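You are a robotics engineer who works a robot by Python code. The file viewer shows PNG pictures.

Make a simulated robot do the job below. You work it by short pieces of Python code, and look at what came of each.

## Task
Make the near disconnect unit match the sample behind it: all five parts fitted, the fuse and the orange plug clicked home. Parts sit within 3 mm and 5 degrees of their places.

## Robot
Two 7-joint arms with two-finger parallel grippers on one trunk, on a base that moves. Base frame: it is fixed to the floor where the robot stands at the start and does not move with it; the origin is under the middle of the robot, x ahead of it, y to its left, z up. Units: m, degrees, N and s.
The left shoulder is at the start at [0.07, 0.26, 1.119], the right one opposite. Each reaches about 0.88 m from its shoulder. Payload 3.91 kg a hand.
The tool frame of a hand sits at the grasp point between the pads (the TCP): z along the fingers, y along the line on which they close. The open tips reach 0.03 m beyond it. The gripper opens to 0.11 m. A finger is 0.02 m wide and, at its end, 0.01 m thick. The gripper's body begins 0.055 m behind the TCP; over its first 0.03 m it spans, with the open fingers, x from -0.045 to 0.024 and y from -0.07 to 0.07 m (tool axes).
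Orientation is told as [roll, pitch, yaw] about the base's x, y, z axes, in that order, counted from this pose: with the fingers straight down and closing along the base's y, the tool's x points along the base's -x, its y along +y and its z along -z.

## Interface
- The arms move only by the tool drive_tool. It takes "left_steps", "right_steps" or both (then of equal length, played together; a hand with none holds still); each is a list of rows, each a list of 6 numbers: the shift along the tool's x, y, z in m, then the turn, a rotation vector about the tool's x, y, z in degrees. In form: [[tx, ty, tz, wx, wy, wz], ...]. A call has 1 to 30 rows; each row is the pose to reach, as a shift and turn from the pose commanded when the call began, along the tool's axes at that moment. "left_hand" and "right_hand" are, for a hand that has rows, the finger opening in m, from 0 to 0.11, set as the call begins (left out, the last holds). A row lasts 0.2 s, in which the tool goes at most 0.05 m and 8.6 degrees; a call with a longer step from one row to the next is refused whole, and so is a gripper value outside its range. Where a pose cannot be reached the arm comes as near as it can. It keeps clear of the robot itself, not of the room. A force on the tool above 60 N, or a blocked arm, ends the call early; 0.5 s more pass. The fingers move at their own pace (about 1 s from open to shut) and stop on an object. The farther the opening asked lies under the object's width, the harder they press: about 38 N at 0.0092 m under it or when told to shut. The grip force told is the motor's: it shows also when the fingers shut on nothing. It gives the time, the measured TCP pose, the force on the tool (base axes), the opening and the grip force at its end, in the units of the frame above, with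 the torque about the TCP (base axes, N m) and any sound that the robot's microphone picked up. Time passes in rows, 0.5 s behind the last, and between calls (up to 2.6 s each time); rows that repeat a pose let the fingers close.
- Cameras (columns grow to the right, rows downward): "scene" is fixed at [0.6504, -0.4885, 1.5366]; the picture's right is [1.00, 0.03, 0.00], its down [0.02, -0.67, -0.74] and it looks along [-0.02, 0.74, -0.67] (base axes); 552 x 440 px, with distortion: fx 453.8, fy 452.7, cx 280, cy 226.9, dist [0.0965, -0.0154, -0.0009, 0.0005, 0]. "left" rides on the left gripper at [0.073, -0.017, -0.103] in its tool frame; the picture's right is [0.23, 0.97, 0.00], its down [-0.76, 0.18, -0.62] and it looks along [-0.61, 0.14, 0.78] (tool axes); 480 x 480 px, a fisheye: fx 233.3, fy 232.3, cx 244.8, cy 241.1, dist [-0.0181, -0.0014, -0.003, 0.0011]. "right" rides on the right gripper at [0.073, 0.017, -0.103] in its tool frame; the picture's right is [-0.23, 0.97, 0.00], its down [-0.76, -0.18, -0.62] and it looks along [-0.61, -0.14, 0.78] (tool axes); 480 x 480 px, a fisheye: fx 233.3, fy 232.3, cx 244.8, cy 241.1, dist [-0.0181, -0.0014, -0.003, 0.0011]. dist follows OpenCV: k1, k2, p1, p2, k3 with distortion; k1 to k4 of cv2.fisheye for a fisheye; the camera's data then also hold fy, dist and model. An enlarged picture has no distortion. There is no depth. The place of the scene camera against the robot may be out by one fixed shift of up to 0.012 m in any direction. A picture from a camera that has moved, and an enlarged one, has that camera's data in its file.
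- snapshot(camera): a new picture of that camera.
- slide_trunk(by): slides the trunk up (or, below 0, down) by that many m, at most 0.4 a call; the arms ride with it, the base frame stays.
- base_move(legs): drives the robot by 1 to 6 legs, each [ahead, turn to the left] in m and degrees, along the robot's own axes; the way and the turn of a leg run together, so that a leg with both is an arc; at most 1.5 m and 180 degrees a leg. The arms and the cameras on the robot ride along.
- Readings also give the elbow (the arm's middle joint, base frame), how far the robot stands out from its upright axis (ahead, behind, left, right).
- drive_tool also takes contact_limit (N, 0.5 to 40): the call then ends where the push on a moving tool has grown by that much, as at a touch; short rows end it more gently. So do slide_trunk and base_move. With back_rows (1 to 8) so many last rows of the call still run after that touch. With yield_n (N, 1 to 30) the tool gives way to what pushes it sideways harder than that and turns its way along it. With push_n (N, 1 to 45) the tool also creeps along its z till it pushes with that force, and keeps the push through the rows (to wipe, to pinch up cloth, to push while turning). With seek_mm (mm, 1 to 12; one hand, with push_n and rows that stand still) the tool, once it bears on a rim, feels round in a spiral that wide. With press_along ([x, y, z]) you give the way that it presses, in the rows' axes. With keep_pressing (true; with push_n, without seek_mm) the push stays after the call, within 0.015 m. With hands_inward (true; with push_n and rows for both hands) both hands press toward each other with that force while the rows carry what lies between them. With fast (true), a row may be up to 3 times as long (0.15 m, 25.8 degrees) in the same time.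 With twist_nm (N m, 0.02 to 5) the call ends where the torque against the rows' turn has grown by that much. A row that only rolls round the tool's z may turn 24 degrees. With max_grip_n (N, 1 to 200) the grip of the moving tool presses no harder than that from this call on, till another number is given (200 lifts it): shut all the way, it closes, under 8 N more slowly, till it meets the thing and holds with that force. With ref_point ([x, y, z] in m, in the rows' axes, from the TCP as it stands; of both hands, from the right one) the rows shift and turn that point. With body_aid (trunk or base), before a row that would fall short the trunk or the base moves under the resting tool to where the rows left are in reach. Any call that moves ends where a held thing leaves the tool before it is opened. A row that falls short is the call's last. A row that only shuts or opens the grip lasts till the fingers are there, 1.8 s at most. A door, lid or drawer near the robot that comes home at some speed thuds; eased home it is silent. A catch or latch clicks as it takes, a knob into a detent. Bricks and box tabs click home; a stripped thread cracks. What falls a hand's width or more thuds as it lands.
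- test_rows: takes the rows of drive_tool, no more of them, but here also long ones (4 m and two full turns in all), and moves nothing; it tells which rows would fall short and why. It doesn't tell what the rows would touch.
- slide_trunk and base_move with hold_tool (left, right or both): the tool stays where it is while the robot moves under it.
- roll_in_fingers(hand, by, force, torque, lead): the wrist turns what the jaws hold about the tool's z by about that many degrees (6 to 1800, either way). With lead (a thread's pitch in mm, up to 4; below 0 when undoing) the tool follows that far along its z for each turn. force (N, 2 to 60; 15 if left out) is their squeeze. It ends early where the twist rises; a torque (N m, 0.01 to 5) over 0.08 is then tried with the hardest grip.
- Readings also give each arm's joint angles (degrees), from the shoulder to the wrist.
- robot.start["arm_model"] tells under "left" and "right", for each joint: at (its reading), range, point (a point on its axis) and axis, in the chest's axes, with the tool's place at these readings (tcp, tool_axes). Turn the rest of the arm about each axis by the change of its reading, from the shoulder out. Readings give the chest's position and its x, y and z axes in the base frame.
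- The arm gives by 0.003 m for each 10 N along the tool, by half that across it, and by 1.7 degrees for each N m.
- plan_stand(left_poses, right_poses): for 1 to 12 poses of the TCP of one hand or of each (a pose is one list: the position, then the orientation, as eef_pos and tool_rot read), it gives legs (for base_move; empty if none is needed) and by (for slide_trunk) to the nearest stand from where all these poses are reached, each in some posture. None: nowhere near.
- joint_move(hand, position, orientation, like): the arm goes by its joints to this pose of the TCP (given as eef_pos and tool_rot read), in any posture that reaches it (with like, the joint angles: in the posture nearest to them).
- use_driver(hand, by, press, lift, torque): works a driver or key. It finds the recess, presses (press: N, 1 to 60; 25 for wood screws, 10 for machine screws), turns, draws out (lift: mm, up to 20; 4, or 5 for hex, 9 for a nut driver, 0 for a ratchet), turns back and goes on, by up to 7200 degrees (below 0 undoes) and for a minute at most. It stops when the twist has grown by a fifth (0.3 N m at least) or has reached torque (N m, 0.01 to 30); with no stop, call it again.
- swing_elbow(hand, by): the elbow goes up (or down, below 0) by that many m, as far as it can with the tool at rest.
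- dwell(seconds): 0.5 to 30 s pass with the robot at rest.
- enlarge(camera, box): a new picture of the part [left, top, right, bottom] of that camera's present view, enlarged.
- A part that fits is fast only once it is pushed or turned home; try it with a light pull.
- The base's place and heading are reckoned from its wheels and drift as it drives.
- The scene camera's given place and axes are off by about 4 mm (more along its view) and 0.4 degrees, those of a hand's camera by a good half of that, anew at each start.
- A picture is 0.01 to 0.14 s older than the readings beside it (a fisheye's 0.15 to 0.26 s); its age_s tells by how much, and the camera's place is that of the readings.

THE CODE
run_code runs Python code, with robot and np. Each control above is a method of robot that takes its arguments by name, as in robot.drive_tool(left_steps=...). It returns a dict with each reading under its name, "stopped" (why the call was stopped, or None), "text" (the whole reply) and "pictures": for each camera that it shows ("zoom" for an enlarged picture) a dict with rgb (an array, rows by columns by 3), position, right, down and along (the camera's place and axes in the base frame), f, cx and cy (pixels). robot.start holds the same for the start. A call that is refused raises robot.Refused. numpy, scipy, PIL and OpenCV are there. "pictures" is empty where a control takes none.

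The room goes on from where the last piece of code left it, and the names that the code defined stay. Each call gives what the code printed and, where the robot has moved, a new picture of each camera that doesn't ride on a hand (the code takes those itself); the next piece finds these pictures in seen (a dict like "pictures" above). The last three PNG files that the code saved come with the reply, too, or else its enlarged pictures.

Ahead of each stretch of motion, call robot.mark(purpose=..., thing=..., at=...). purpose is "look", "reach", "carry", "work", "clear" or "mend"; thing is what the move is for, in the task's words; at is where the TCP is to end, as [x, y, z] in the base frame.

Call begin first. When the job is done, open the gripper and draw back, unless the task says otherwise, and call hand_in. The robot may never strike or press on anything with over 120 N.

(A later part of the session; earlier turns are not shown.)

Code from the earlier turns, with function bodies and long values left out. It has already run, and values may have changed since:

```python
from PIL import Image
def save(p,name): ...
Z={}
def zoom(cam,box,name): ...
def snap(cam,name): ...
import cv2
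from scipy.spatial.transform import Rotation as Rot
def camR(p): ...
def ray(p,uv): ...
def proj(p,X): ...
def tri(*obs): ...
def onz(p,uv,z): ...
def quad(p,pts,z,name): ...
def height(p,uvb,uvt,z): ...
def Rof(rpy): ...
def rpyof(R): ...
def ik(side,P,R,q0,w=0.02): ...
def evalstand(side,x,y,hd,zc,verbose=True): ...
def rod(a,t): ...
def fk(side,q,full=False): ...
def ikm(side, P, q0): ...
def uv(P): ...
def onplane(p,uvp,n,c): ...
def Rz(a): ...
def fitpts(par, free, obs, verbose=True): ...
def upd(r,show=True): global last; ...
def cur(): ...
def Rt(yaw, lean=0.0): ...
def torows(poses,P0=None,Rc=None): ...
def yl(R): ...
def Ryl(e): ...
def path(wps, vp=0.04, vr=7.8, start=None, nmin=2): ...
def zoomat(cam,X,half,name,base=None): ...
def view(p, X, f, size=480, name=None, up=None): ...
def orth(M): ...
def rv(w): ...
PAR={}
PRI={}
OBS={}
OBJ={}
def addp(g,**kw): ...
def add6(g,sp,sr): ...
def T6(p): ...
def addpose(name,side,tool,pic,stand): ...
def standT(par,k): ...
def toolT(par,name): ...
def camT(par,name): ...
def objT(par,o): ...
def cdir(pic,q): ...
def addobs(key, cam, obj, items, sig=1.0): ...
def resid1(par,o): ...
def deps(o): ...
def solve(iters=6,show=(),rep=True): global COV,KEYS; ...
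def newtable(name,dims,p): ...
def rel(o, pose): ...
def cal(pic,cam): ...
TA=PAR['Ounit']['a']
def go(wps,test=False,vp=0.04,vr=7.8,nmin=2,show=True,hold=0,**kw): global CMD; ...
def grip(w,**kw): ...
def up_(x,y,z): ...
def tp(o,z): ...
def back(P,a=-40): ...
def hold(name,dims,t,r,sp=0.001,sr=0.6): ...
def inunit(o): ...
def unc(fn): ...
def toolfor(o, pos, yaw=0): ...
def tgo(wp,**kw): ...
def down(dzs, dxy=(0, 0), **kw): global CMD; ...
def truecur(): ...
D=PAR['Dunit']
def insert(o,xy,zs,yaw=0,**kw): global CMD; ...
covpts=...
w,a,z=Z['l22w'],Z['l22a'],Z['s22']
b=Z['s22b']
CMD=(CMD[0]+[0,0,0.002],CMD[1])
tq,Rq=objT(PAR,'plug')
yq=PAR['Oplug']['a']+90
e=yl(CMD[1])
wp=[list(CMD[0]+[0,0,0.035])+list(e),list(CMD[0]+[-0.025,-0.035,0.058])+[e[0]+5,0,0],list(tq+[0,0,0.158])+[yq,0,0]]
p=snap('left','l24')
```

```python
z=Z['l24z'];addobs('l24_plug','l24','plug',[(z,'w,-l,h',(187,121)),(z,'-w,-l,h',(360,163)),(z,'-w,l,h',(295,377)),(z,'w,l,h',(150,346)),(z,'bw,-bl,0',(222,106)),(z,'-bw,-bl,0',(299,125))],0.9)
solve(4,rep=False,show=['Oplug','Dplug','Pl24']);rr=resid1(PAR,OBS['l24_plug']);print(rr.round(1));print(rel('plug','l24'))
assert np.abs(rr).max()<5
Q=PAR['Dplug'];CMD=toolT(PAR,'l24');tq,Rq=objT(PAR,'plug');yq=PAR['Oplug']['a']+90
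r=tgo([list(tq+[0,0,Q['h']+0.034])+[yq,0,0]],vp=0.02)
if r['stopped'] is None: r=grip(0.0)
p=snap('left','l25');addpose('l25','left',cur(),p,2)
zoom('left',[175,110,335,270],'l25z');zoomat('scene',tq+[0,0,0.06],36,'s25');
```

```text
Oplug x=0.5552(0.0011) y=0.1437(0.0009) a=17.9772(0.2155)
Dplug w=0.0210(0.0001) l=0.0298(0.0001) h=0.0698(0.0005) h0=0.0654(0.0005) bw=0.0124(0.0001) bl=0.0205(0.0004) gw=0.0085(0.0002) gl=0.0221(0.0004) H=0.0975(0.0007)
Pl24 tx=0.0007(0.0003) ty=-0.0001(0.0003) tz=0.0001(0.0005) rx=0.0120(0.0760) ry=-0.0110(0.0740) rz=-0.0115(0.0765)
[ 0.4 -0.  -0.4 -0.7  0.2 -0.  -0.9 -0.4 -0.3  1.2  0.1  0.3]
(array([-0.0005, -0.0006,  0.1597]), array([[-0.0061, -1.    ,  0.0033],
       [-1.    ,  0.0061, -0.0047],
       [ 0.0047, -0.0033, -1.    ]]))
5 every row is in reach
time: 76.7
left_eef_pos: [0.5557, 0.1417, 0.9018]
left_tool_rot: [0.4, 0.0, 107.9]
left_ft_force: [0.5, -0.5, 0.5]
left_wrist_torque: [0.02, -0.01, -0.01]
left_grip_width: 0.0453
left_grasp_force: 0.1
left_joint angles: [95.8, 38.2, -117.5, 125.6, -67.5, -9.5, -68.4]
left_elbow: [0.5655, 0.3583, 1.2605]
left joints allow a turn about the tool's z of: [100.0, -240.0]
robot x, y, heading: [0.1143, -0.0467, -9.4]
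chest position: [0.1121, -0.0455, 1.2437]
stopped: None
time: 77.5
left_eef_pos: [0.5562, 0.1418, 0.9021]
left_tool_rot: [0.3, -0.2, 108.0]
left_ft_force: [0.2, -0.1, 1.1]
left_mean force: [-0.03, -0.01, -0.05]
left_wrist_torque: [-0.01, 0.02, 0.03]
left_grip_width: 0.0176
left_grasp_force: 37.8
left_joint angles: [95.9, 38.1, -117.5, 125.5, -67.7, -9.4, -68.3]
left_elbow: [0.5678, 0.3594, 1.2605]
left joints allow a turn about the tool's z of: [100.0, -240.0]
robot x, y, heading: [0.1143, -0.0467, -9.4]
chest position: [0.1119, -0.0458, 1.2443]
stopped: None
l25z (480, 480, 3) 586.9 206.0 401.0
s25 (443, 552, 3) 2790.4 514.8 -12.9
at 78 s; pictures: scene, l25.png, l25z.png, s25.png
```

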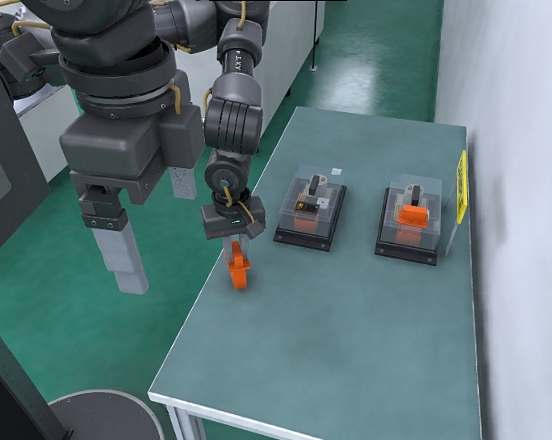

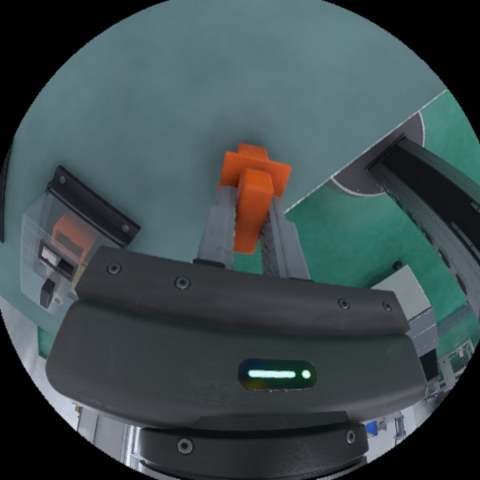

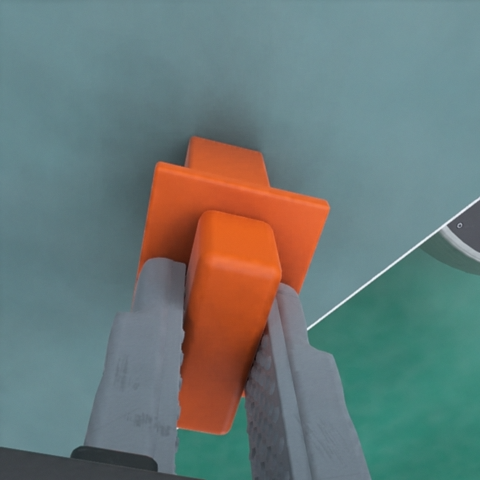

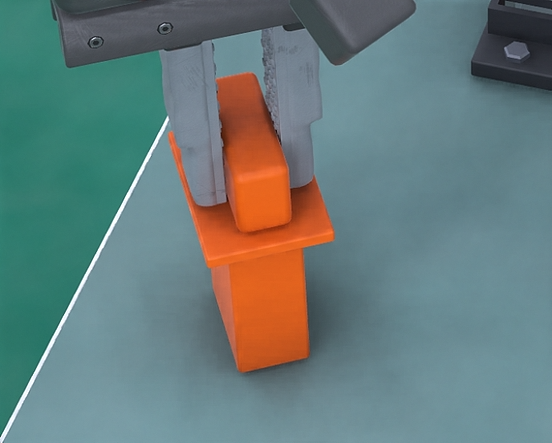

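```python
newtable('plug25','Dplug',PAR['Oplug']);OBJ['hand25']=('tool','Dhand','l25')
z=Z['l25z'];plugpts=[(z,'w,-l,h',(154,169)),(z,'-w,-l,h',(330,210)),(z,'w,-l,h0',(157,161)),(z,'-w,-l,h0',(328,201)),(z,'bw,-bl,0',(190,135)),(z,'-bw,-bl,0',(263,152))]
addobs('l25_plug','l25','plug25',plugpts,0.9)
z=Z['s25'];addobs('s_plug25','scene','plug25',[(z,'-bw,-bl,0',(240,374)),(z,'bw,-bl,0',(310,358)),(z,'-w,-l,h',(206,259)),(z,'w,-l,h',(334,231)),(z,'w,-l,h0',(334,241)),(z,'-w,-l,h0',(208,268)),(z,'-w,l,h',(168,132))],0.9)
addobs('s_hand25','scene','hand25',[(z,'sx,s2,sz',(96,42)),(z,'sx,s1,sz',(165.5,28))],0.8)
solve(4,rep=False,show=['Oplug25','Dplug','Pl25'])
for k in ['l25_plug','s_plug25','s_hand25']: print(k,resid1(PAR,OBS[k]).round(1))
t,r=rel('plug25','l25');print(t,r);hold('plug','Dplug',t,r,0.0006,0.4)
OBJ['plugH']=('held','Dplug','l25','Hplug')
CMD=toolT(PAR,'l25');e=yl(CMD[1])
robot.mark(purpose='carry',thing='orange plug',at=[float(x) for x in toolfor('plugH',[0,D['sy'],D['ph']],90)[:3]])
wp=[list(CMD[0]+[0.002,0.002,0.04])+list(e),list(CMD[0]+[0.04,0.045,0.092])+[e[0]+18,0,0],toolfor('plugH',[-0.008,D['sy']-0.014,0.102],87),toolfor('plugH',[0,D['sy'],0.079],90)]
r=tgo(wp,vp=0.035)
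p=snap('left','l26');addpose('l26','left',cur(),p,2)
zoom('left',[175,110,335,270],'l26z');zoom('left',[100,70,320,210],'l26a');zoom('scene',[262,150,362,230],'s26');
```

```text
Oplug25 x=0.5537(0.0011) y=0.1437(0.0009) a=18.2200(0.2918)
Dplug w=0.0210(0.0001) l=0.0297(0.0001) h=0.0701(0.0004) h0=0.0654(0.0004) bw=0.0124(0.0001) bl=0.0205(0.0003) gw=0.0085(0.0002) gl=0.0222(0.0004) H=0.0975(0.0006)
Pl25 tx=-0.0001(0.0002) ty=0.0003(0.0003) tz=-0.0002(0.0004) rx=0.0226(0.0731) ry=-0.0118(0.0686) rz=-0.0121(0.0784)
l25_plug [ 2.2  0.5  0.4 -0.8 -0.5 -1.7 -0.7 -0.8  0.9  0.9 -0.2  0.2]
s_plug25 [ 0.4  1.5 -0.  -0.1  0.5 -0.9 -0.4 -0.2 -0.8  0.5 -0.1 -0.3  1.2  0.1]
s_hand25 [-0.2 -0.2  0.   0.1]
[ 0.0008 -0.0001  0.1031] [[-0.0016 -1.     -0.004 ]
 [-1.      0.0015  0.0048]
 [-0.0048  0.004  -1.    ]]
11 every row is in reach
time: 80.2
left_eef_pos: [0.7011, 0.3003, 0.9805]
left_tool_rot: [0.3, -0.3, 165.4]
left_ft_force: [0.8, 0.0, 0.0]
left_wrist_torque: [0.03, -0.01, -0.02]
left_grip_width: 0.0173
left_grasp_force: 38.1
left_joint angles: [109.6, 50.8, -122.9, 93.4, -72.1, 11.6, -54.5]
left_elbow: [0.5139, 0.4299, 1.3131]
left joints allow a turn about the tool's z of: [120.0, -230.0]
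robot x, y, heading: [0.1143, -0.0467, -9.4]
chest position: [0.1112, -0.047, 1.2413]
stopped: None
l26z (480, 480, 3) 586.9 206.0 401.0
l26a (480, 480, 3) 344.6 333.4 461.1
s26 (443, 552, 3) 2511.6 99.5 425.3
at 80 s; pictures: scene, l26z.png, l26a.png, s26.png
```

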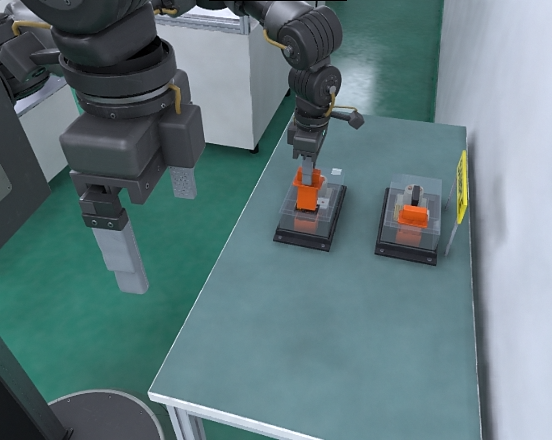

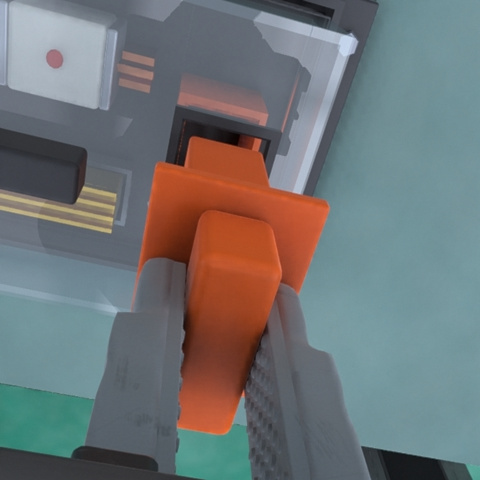

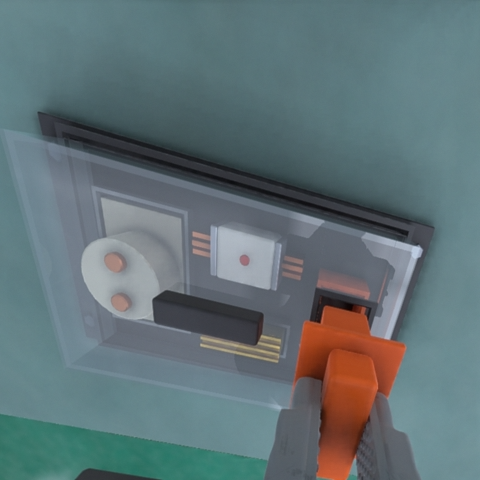

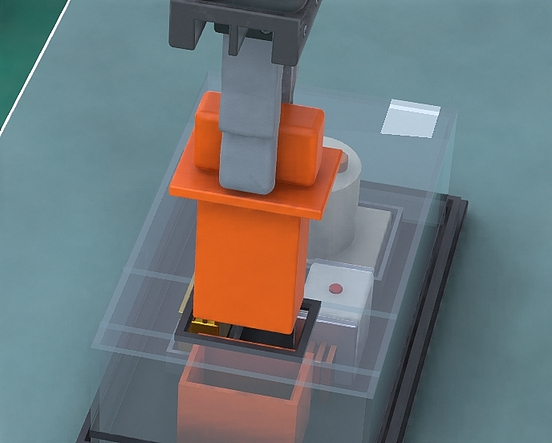

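```python
a,b,z=Z['l26a'],Z['l26z'],Z['s26']
newtable('covP','Dcov',PAR['Ounit']);addp('OcovP',dz=(0.0076,0.0005))
OBJ['plug26']=('held','Dplug','l26','Hplug')
addobs('l26_plug','l26','plug26',[(b,e,q) for _,e,q in plugpts],0.9)
addobs('s_plug26','scene','plug26',[(z,'-w,l,h',(169,186)),(z,'-w,-l,h',(321,211)),(z,'w,-l,h',(343,151)),(z,'-w,l,h0',(169,195)),(z,'-w,-l,h0',(320,220)),(z,'-bw,bl,0',(193,317)),(z,'-bw,-bl,0',(292,335))],0.9)
addobs('s_covP','scene','covP',[(z,'-ww,wy-wl,wh',(174,333)),(z,'ww,wy-wl,wh',(302,355)),(z,'ww,wy+wl,wh',(322,301)),(z,'-w,-l,h',(92,347)),(z,'w,-l,h',(375,398)),(z,'w,l,h',(458,108))],1.0)
addobs('l26_covP','l26','covP',[(b,'ww,wy+wl,wh',(175.5,107)),(b,'ww,wy-wl,wh',(282.5,131))],0.9)
addobs('l26_unit','l26','unit',[(a,'pw,pl,ph',(37,113)),(a,'pw,-pl,ph',(434,228)),(b,'pw,-pl,ph',(379,3)),(b,'fx,fy,ph+0.0368',(54.5,59)),(a,'cx+cw,cy+cl,ch',(93,187)),(a,'cx+cw,cy-cl,ch',(188,212))],0.9)
solve(5,rep=False,show=['Hplug','Pl26','OcovP','Dplug'])
for k in ['l26_plug','s_plug26','s_covP','l26_covP','l26_unit']: print(k,resid1(PAR,OBS[k]).round(1))
def inu(o,yaw):
    tu,Ru=objT(PAR,'unit');t,R=objT(PAR,o);return Ru.T@(t-tu),Rot.from_matrix(Ru.T@R@Rz(-yaw)).as_rotvec(degrees=True)
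print(unc(lambda:inu('plug26',90)),D['sx'],D['sy']);print(unc(lambda:inunit('covP')))
def overlay(pic,cam,items,name):
    im=cv2.resize(np.asarray(pic['rgb']).astype(np.uint8),None,fx=2,fy=2,interpolation=cv2.INTER_CUBIC);c=cal(pic,cam)
    for o,ex,col in items:
        t,R=objT(PAR,o);X=np.array(eval(ex,{},PAR[OBJ[o][1]]),float)@R.T+t
        for q in proj(c,X): cv2.circle(im,(int(round((2*q[0]+.5)*16)),int(round((2*q[1]+.5)*16))),40,col,-1,cv2.LINE_AA,4)
    Image.fromarray(im).save(name)
z2=zoom('scene',[275,185,340,237],'s26b')
overlay(z2,'scene',[('plug26','[(-bw,bl,0),(-bw,-bl,0),(bw,-bl,0)]',(0,255,0)),('covP','[(-ww,wy-wl,wh),(ww,wy-wl,wh),(ww,wy+wl,wh)]',(255,255,0)),('unit','[(-sw,sy-sl,sh),(sw,sy-sl,sh)]',(0,255,255))],'ov.png')
```

```text
Hplug tx=-0.0002(0.0002) ty=-0.0002(0.0002) tz=0.0005(0.0004) rx=-0.0517(0.1601) ry=0.3948(0.1744) rz=0.0198(0.2169)
Pl26 tx=-0.0006(0.0003) ty=-0.0002(0.0003) tz=0.0006(0.0004) rx=-0.0339(0.0724) ry=0.0322(0.0711) rz=-0.0368(0.0703)
OcovP x=0.7152(0.0014) y=0.3676(0.0012) a=-14.1826(0.2379) dz=0.0080(0.0003)
Dplug w=0.0210(0.0001) l=0.0297(0.0001) h=0.0702(0.0003) h0=0.0656(0.0003) bw=0.0124(0.0001) bl=0.0204(0.0002) gw=0.0085(0.0002) gl=0.0222(0.0004) H=0.0975(0.0006)
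l26_plug [ 1.   0.3 -0.6 -0.8  0.2 -0.6 -1.1 -0.7  0.6  1.1 -0.4  0.3]
s_plug26 [ 0.2 -0.1 -0.3 -0.1  0.2 -0.1 -0.3 -0.1  0.4 -2.2  0.5  1.   0.2 -0.2]
s_covP [ 1.4  1.1 -0.3 -1.1 -0.2 -0.7  1.4  1.9 -0.2 -1.6 -1.7  2.9]
l26_covP [ 0.1 -0.5 -1.   1.1]
l26_unit [ 0.   1.   0.2  0.5 -0.9 -0.1 -0.3  0.1  0.7  0.8 -0.1  0. ]
(array([-0.0004, -0.0686,  0.0791, -0.3713,  0.0604, -0.0635]), array([0.0002, 0.0003, 0.0004, 0.1836, 0.1639, 0.2215])) -9.062132670661413e-05 -0.06786805840907945
(array([-0.0002, -0.0005,  0.008 ,  0.    ,  0.    ,  0.0893]), array([0.0003, 0.0004, 0.0003, 0.    , 0.    , 0.1701]))
s26b (443, 552, 3) 3859.3 42.5 356.7
at 80 s; pictures: s26b.png, ov.png
```

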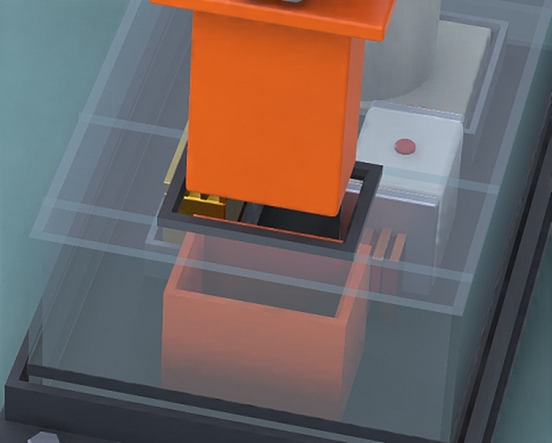

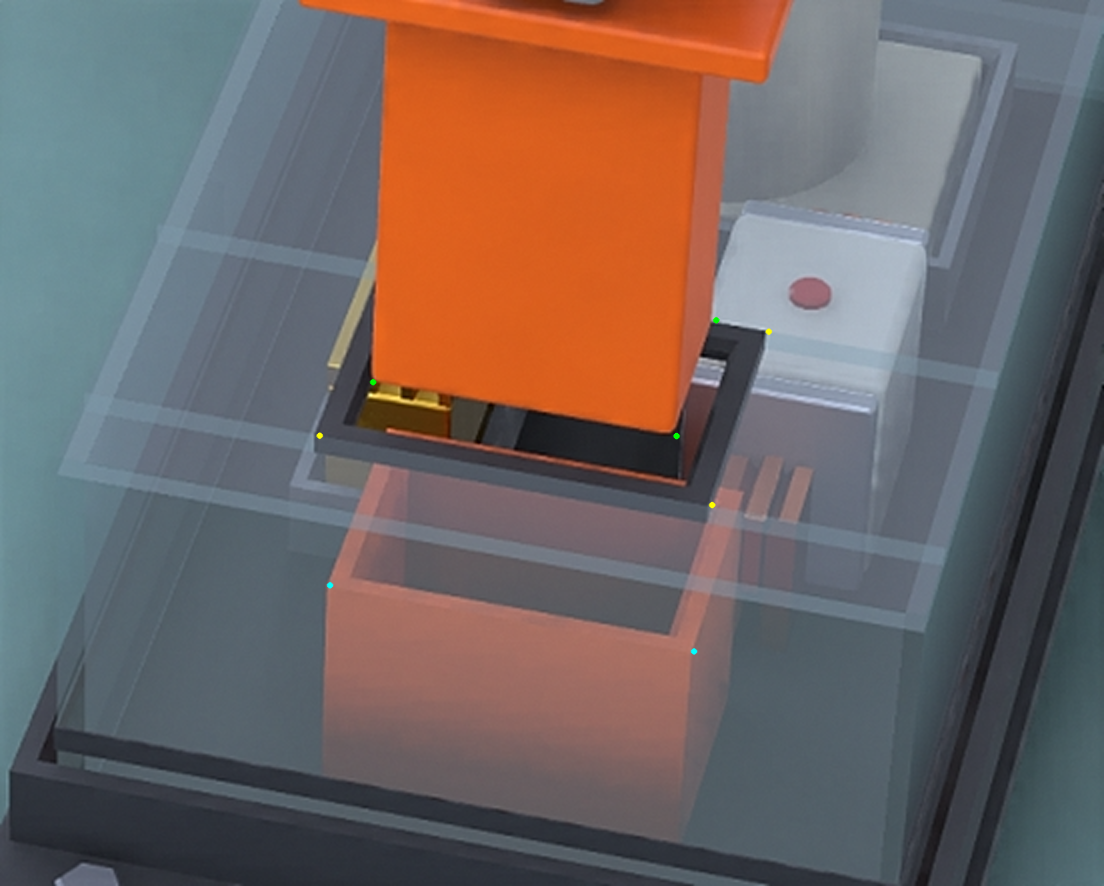

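```python
CMD=toolT(PAR,'l26')
xy=(D['sx'],D['sy']-0.0001)
r=insert('plug26',xy,list(np.arange(0.076,0.0125,-0.0045))+[0.010,0.008],yaw=90,contact_limit=6)
zoom('scene',[275,185,340,237],'s27');zoom('left',[175,110,335,270],'l27z');
```

```text
time: 83.4
left_eef_pos: [0.6998, 0.3005, 0.9305]
left_tool_rot: [-0.3, -0.4, 165.4]
left_ft_force: [-0.1, 0.3, -4.7]
left_wrist_torque: [0.11, 0.12, 0.04]
left_grip_width: 0.0173
left_grasp_force: 37.8
left_joint angles: [104.0, 49.8, -125.0, 91.8, -65.9, 8.2, -54.2]
left_elbow: [0.5237, 0.4233, 1.289]
left joints allow a turn about the tool's z of: [120.0, -230.0]
robot x, y, heading: [0.1143, -0.0467, -9.4]
chest position: [0.1114, -0.0467, 1.2417]
stopped in row 13 (left hand): the force on the tool changed by as much as was asked; the commanded pose now lies on the row's line, as far along as the tool got
stopped: stopped in row 13 (left hand): the force on the tool changed by as much as was asked; the commanded pose now lies on the row's line, as far along as the tool got
object z now about 0.027996834545612637
s27 (443, 552, 3) 3859.3 42.5 356.7
l27z (480, 480, 3) 586.9 206.0 401.0
at 83 s; pictures: scene, s27.png, l27z.png
```

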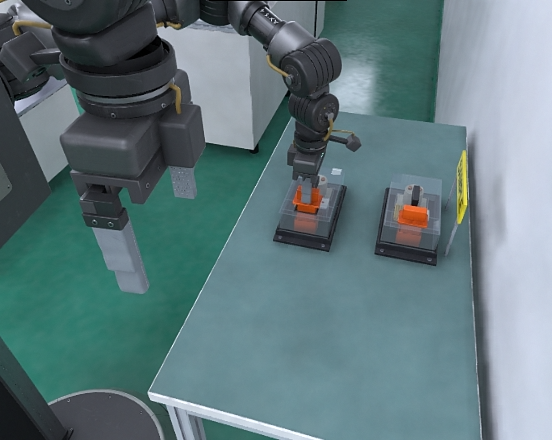

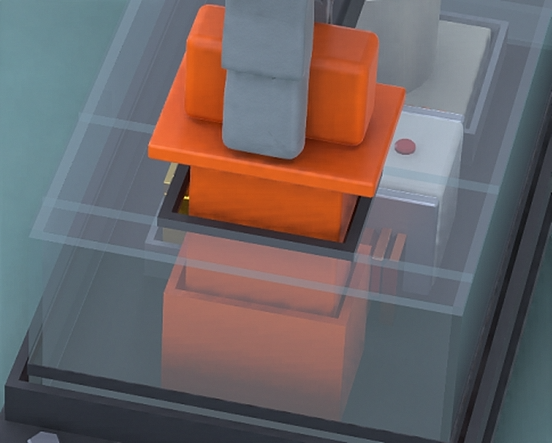

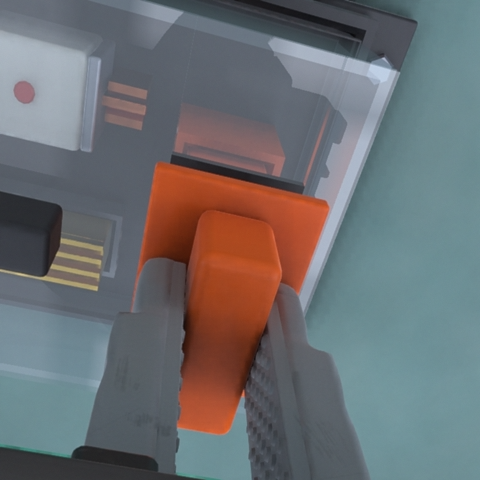

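```python
w=toolfor('plug26',[xy[0],xy[1],0.0295],90);CMD=(np.array(w[:3]),Ryl(w[3:]))
robot.mark(purpose='work',thing='orange plug',at=[float(x) for x in toolfor('plug26',[xy[0],xy[1],0.008],90)[:3]])
r=insert('plug26',xy,[0.026,0.022,0.018,0.014,0.010,0.006,0.003,0.0,-0.002,-0.002,-0.002,-0.002],yaw=90,contact_limit=40)
zoom('scene',[275,185,340,237],'s28');zoom('left',[175,110,335,270],'l28z');
```

```text
time: 86.0
left_eef_pos: [0.6997, 0.2998, 0.9104]
left_tool_rot: [-0.6, -0.1, 165.4]
left_ft_force: [-5.4, 4.8, 17.8]
left_mean force: [-4.24, 5.22, 17.84]
left_wrist_torque: [0.25, 0.21, 0.01]
left_grip_width: 0.0173
left_grasp_force: 38.0
left_joint angles: [101.0, 49.1, -125.0, 90.1, -63.9, 6.9, -54.7]
left_elbow: [0.5279, 0.4227, 1.2737]
left joints allow a turn about the tool's z of: [120.0, -230.0]
robot x, y, heading: [0.1143, -0.0466, -9.4]
chest position: [0.1099, -0.0471, 1.2421]
heard: snap
stopped: None
object z now about 0.00789683454561263
s28 (443, 552, 3) 3859.3 42.5 356.7
l28z (480, 480, 3) 586.9 206.0 401.0
at 86 s; pictures: scene, s28.png, l28z.png
```

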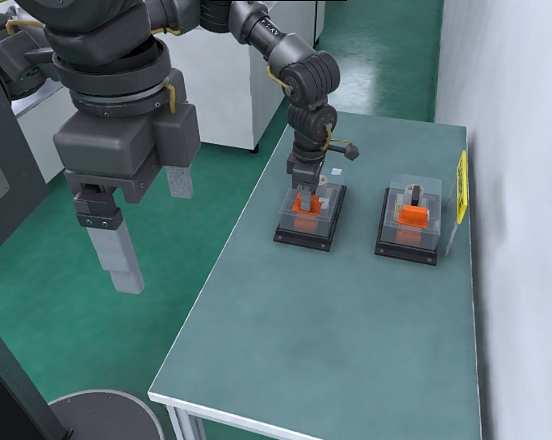

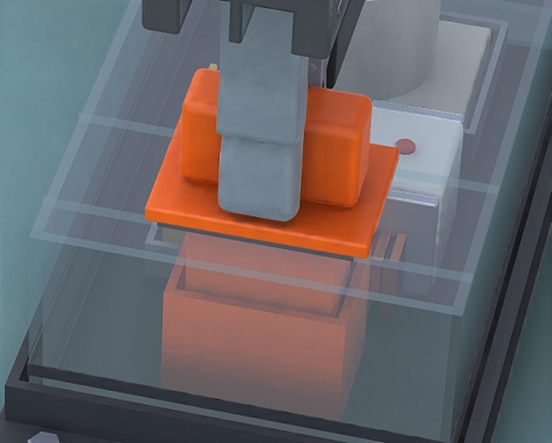

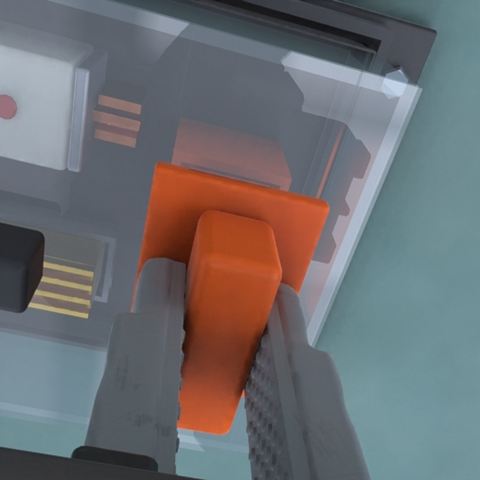

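```python
r=insert('plug26',xy,[0.0025,0.0065,0.009,0.011,0.011,0.011,0.011],yaw=90)
zoom('scene',[275,185,340,237],'s29');zoom('left',[175,110,335,270],'l29z');
```

```text
time: 87.4
left_eef_pos: [0.7012, 0.3008, 0.9104]
left_tool_rot: [0.0, -0.5, 165.5]
left_ft_force: [-2.8, 0.7, -9.2]
left_mean force: [-3.06, 0.26, -9.6]
left_wrist_torque: [0.01, 0.18, -0.01]
left_grip_width: 0.0173
left_grasp_force: 38.3
left_joint angles: [101.2, 49.4, -124.7, 90.4, -64.2, 7.3, -54.8]
left_elbow: [0.5291, 0.4222, 1.2769]
left joints allow a turn about the tool's z of: [120.0, -230.0]
robot x, y, heading: [0.1144, -0.0467, -9.4]
chest position: [0.1135, -0.0461, 1.2424]
stopped: None
object z now about 0.00789683454561263
s29 (443, 552, 3) 3859.3 42.5 356.7
l29z (480, 480, 3) 586.9 206.0 401.0
at 87 s; pictures: scene, s29.png, l29z.png
```

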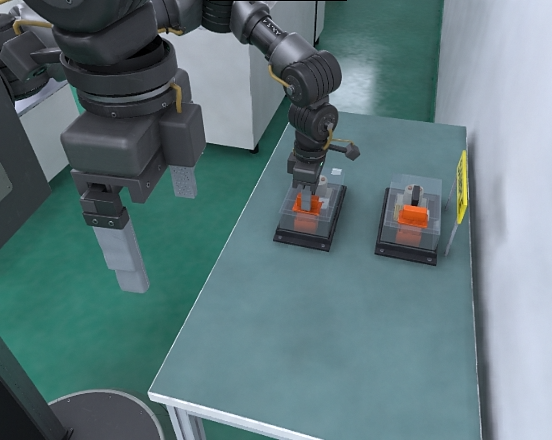

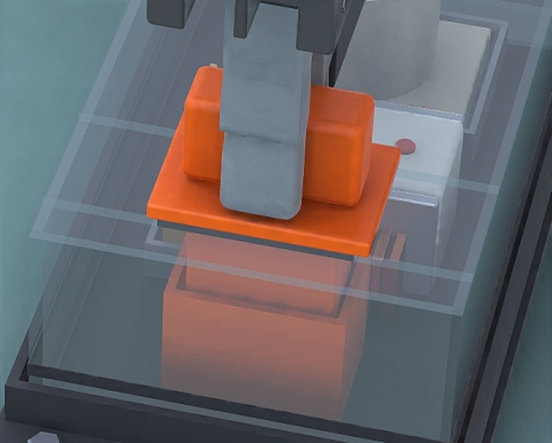

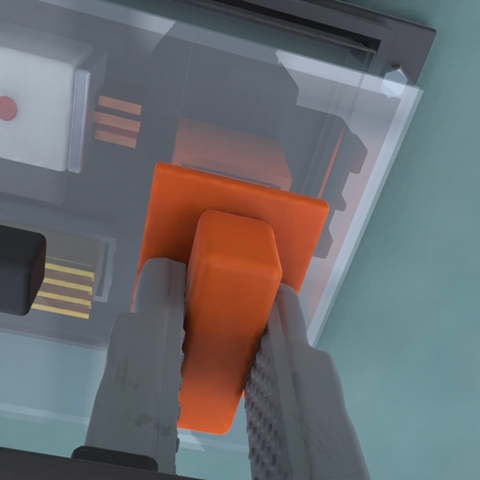

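```python
e=yl(CMD[1]);endp=CMD[0]+[-0.07,0.0,0.16]
robot.mark(purpose='clear',thing='orange plug',at=[float(x) for x in endp])
r=grip(0.04)
r=tgo([list(CMD[0]+[0,0,0.055])+list(e),list(endp)+list(e)])
p=snap('left','l30');addpose('l30','left',cur(),p,2)
zoom('scene',[255,155,380,255],'f_near');zoom('scene',[350,168,475,268],'f_samp');save(p,'l30.png')
```

```text
time: 89.0
left_eef_pos: [0.7009, 0.3007, 0.9104]
left_tool_rot: [-0.1, -0.5, 165.5]
left_ft_force: [-1.4, -0.2, -0.5]
left_mean force: [-0.24, 0.01, -0.75]
left_wrist_torque: [0.03, -0.01, -0.01]
left_grip_width: 0.0406
left_grasp_force: 0.0
left_joint angles: [101.1, 49.4, -124.7, 90.2, -64.3, 7.3, -54.9]
left_elbow: [0.5291, 0.4222, 1.2769]
left joints allow a turn about the tool's z of: [120.0, -230.0]
robot x, y, heading: [0.1143, -0.0467, -9.4]
chest position: [0.112, -0.0463, 1.2426]
stopped: None
7 every row is in reach
time: 90.9
left_eef_pos: [0.6307, 0.2997, 1.0744]
left_tool_rot: [-0.2, 0.0, 165.5]
left_ft_force: [0.3, 0.8, 0.3]
left_wrist_torque: [-0.04, 0.0, 0.03]
left_grip_width: 0.0406
left_grasp_force: 0.1
left_joint angles: [129.8, 56.0, -128.6, 112.9, -78.1, 17.6, -43.8]
left_elbow: [0.4615, 0.4622, 1.3746]
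left joints allow a turn about the tool's z of: [130.0, -210.0]
robot x, y, heading: [0.1143, -0.0467, -9.4]
chest position: [0.1122, -0.0465, 1.2421]
stopped: None
f_near (443, 552, 3) 2010.3 110.9 318.2
f_samp (443, 552, 3) 2013.5 -303.9 260.6
at 91 s; pictures: scene, f_near.png, f_samp.png, l30.png
```

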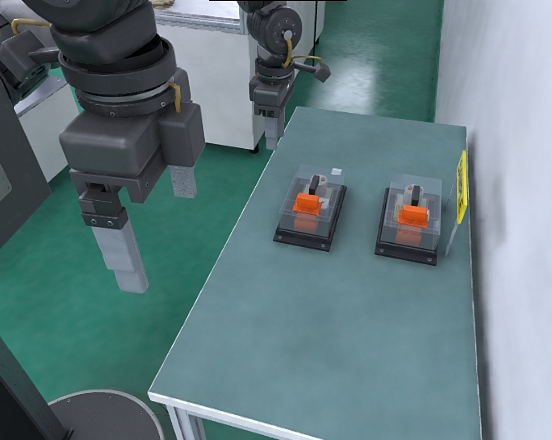

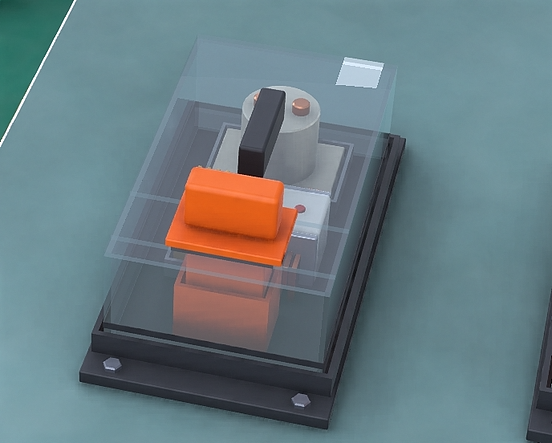

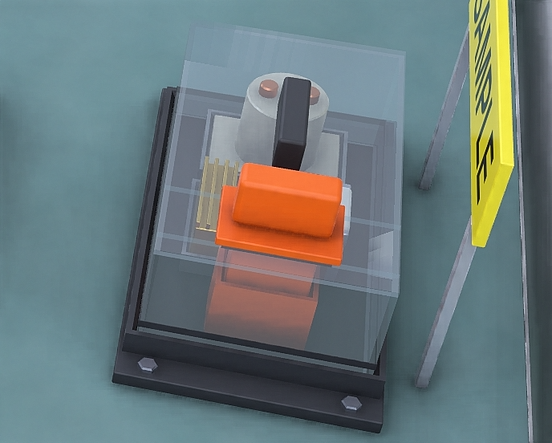

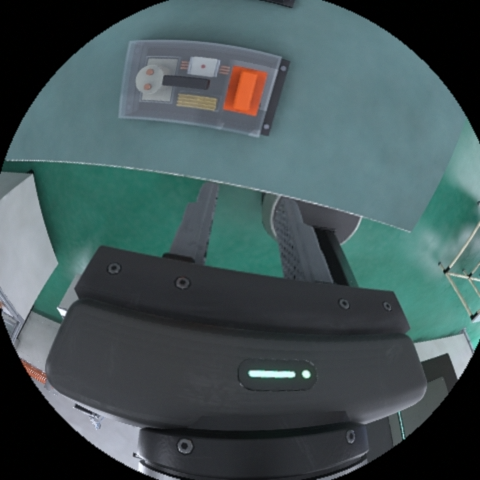

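```python
newtable('samp','Dunit',dict(x=0.915,y=0.32,a=TA))
z=Z['f_samp'];addobs('s_samp','scene','samp',[(z,'-pw,-pl,ph',(112,374)),(z,'-pw,-pl,0',(112,382)),(z,'pw,-pl,ph',(383,422)),(z,'pw,-pl,0',(381,430)),(z,'-pw,pl,ph',(163,87)),(z,'-rw,-rl,rh',(125,333)),(z,'rw,-rl,rh',(385,378))],1.0)
addobs('l4_samp','l4','samp',[(Z['l4s'],'-pw,-pl,ph',(292,210)),(Z['l4s'],'-pw,pl,ph',(299,477))],1.5)
solve(4,rep=False,show=['Osamp'])
def items(o):
    return [(o,'[(a*0.0297,sy+b*0.021,0.078) for a,b in [(-1,-1),(1,-1),(1,1),(-1,1)]]'.replace('sy',str(D['sy'])),(0,255,0)),
    (o,'[(-.058,-.0998,.0718),(.058,-.0998,.0718),(.058,.0998,.0718),(-.058,.0998,.0718)]',(255,255,0)),
    (o,'[(-.011,cy,.063),(.011,cy,.063)]',(0,0,255)),(o,'[(fx,fy,0.0443)]',(0,255,255)),
    (o,'[(ex-.0089,ey-.028,.0387),(ex-.0089,ey+.028,.0387),(ex+.0089,ey-.028,.0387),(ex+.0089,ey+.028,.0387)]',(255,0,255))]
zn=zoom('left',[115,35,295,145],'l30z')
overlay(Z['f_near'],'scene',items('unit'),'o1.png');overlay(Z['f_samp'],'scene',items('samp'),'o2.png');overlay(zn,'l30',items('unit'),'o3.png');overlay(Z['l4s'],'l4',items('samp'),'o4.png')
A=[np.array(Image.open('o%d.png'%i)) for i in (1,2,3,4)]
Image.fromarray(np.hstack([A[0][:,140:840],A[1][:,180:880]])).save('cmp_scene.png')
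Image.fromarray(A[2]).save('cmp_near.png');Image.fromarray(A[3]).save('cmp_samp.png')
```

```text
Osamp x=0.9426(0.0014) y=0.3308(0.0016) a=-14.0992(0.2350)
l30z (480, 480, 3) 370.1 362.9 611.8
at 91 s; pictures: cmp_scene.png, cmp_near.png, cmp_samp.png
```

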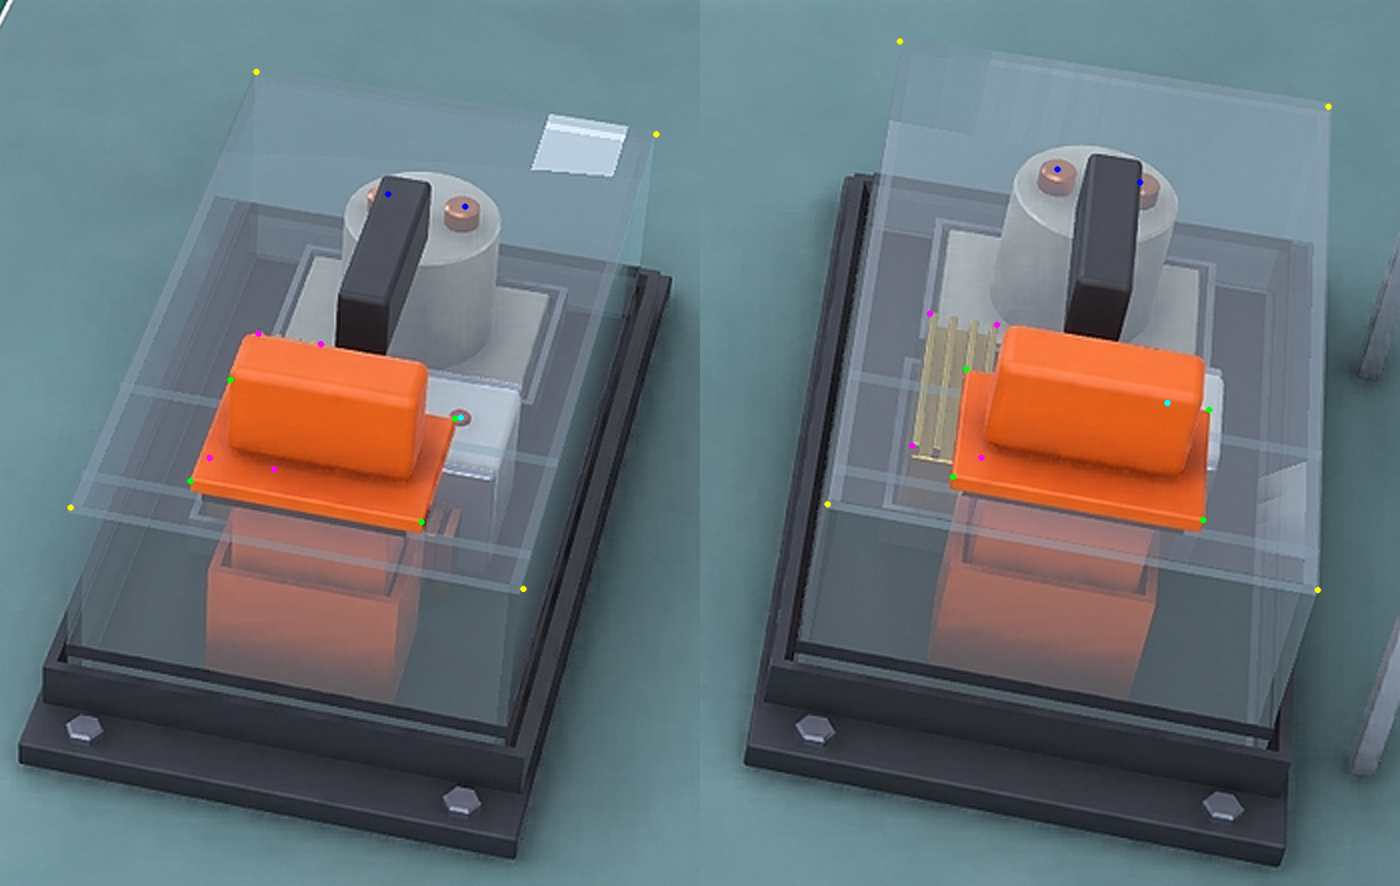

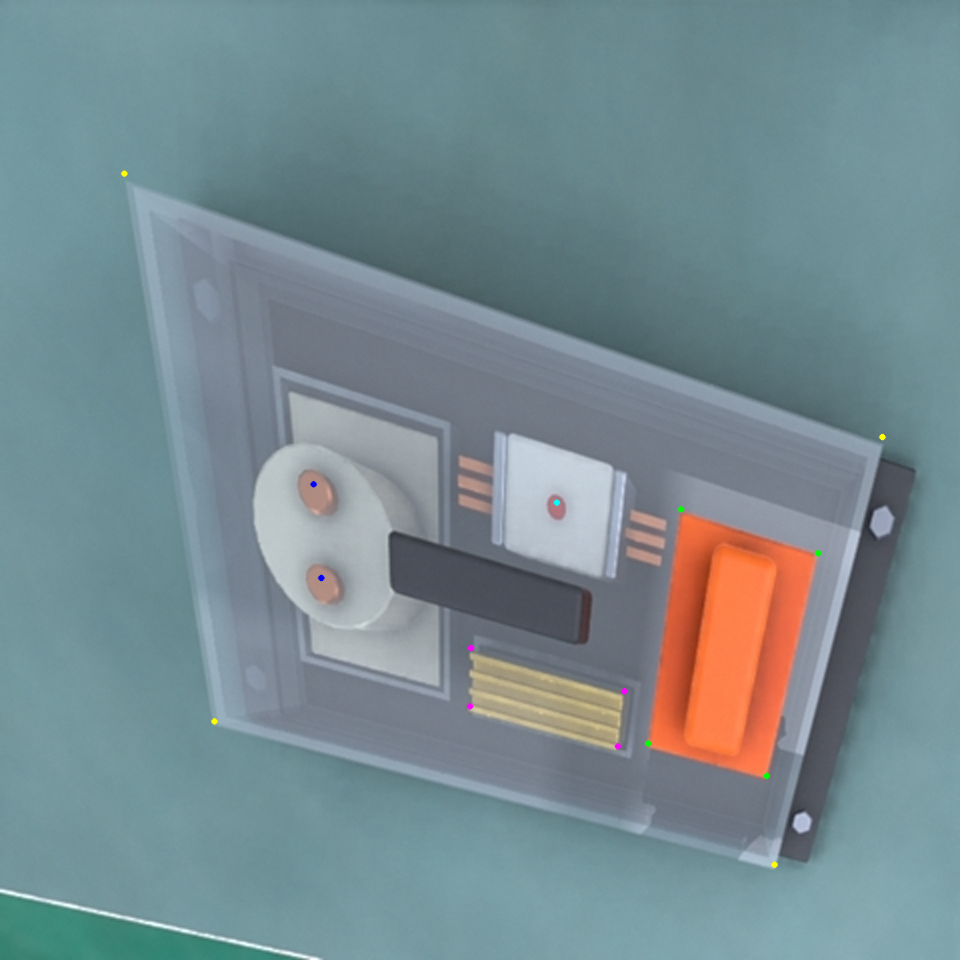

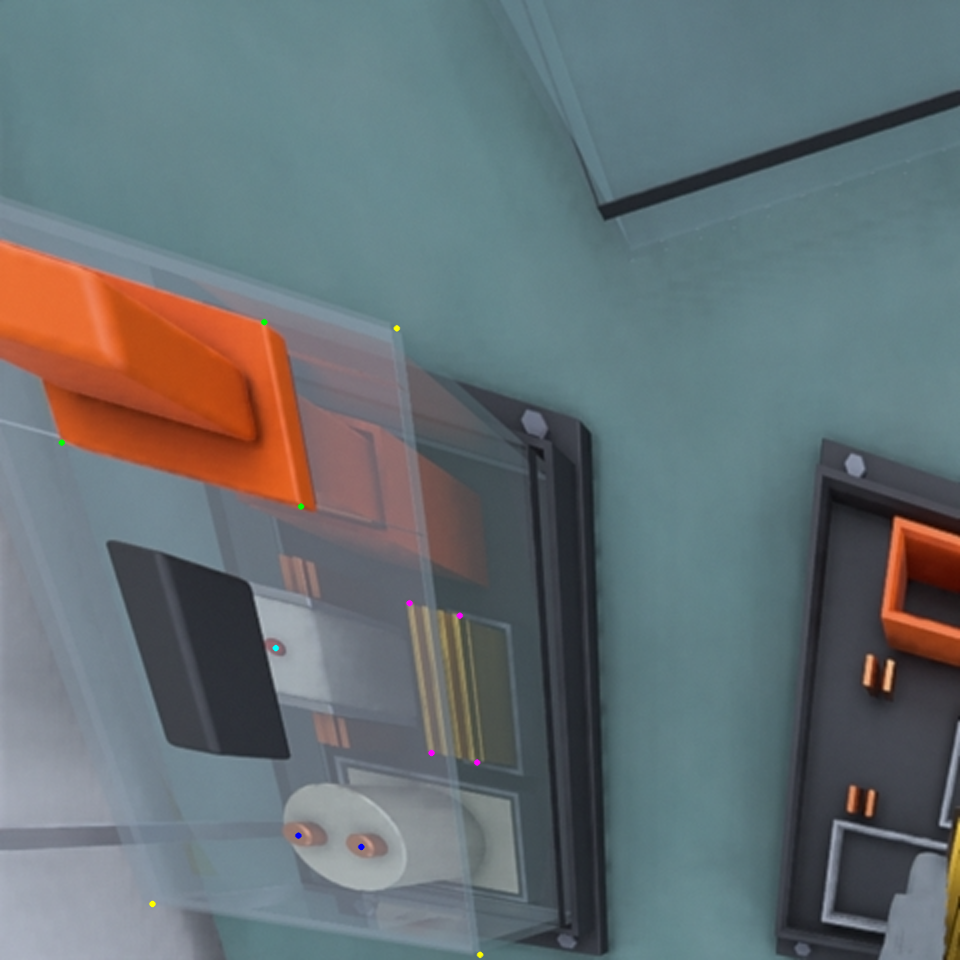

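Request:
hand_in()

```text
Handed in.
```

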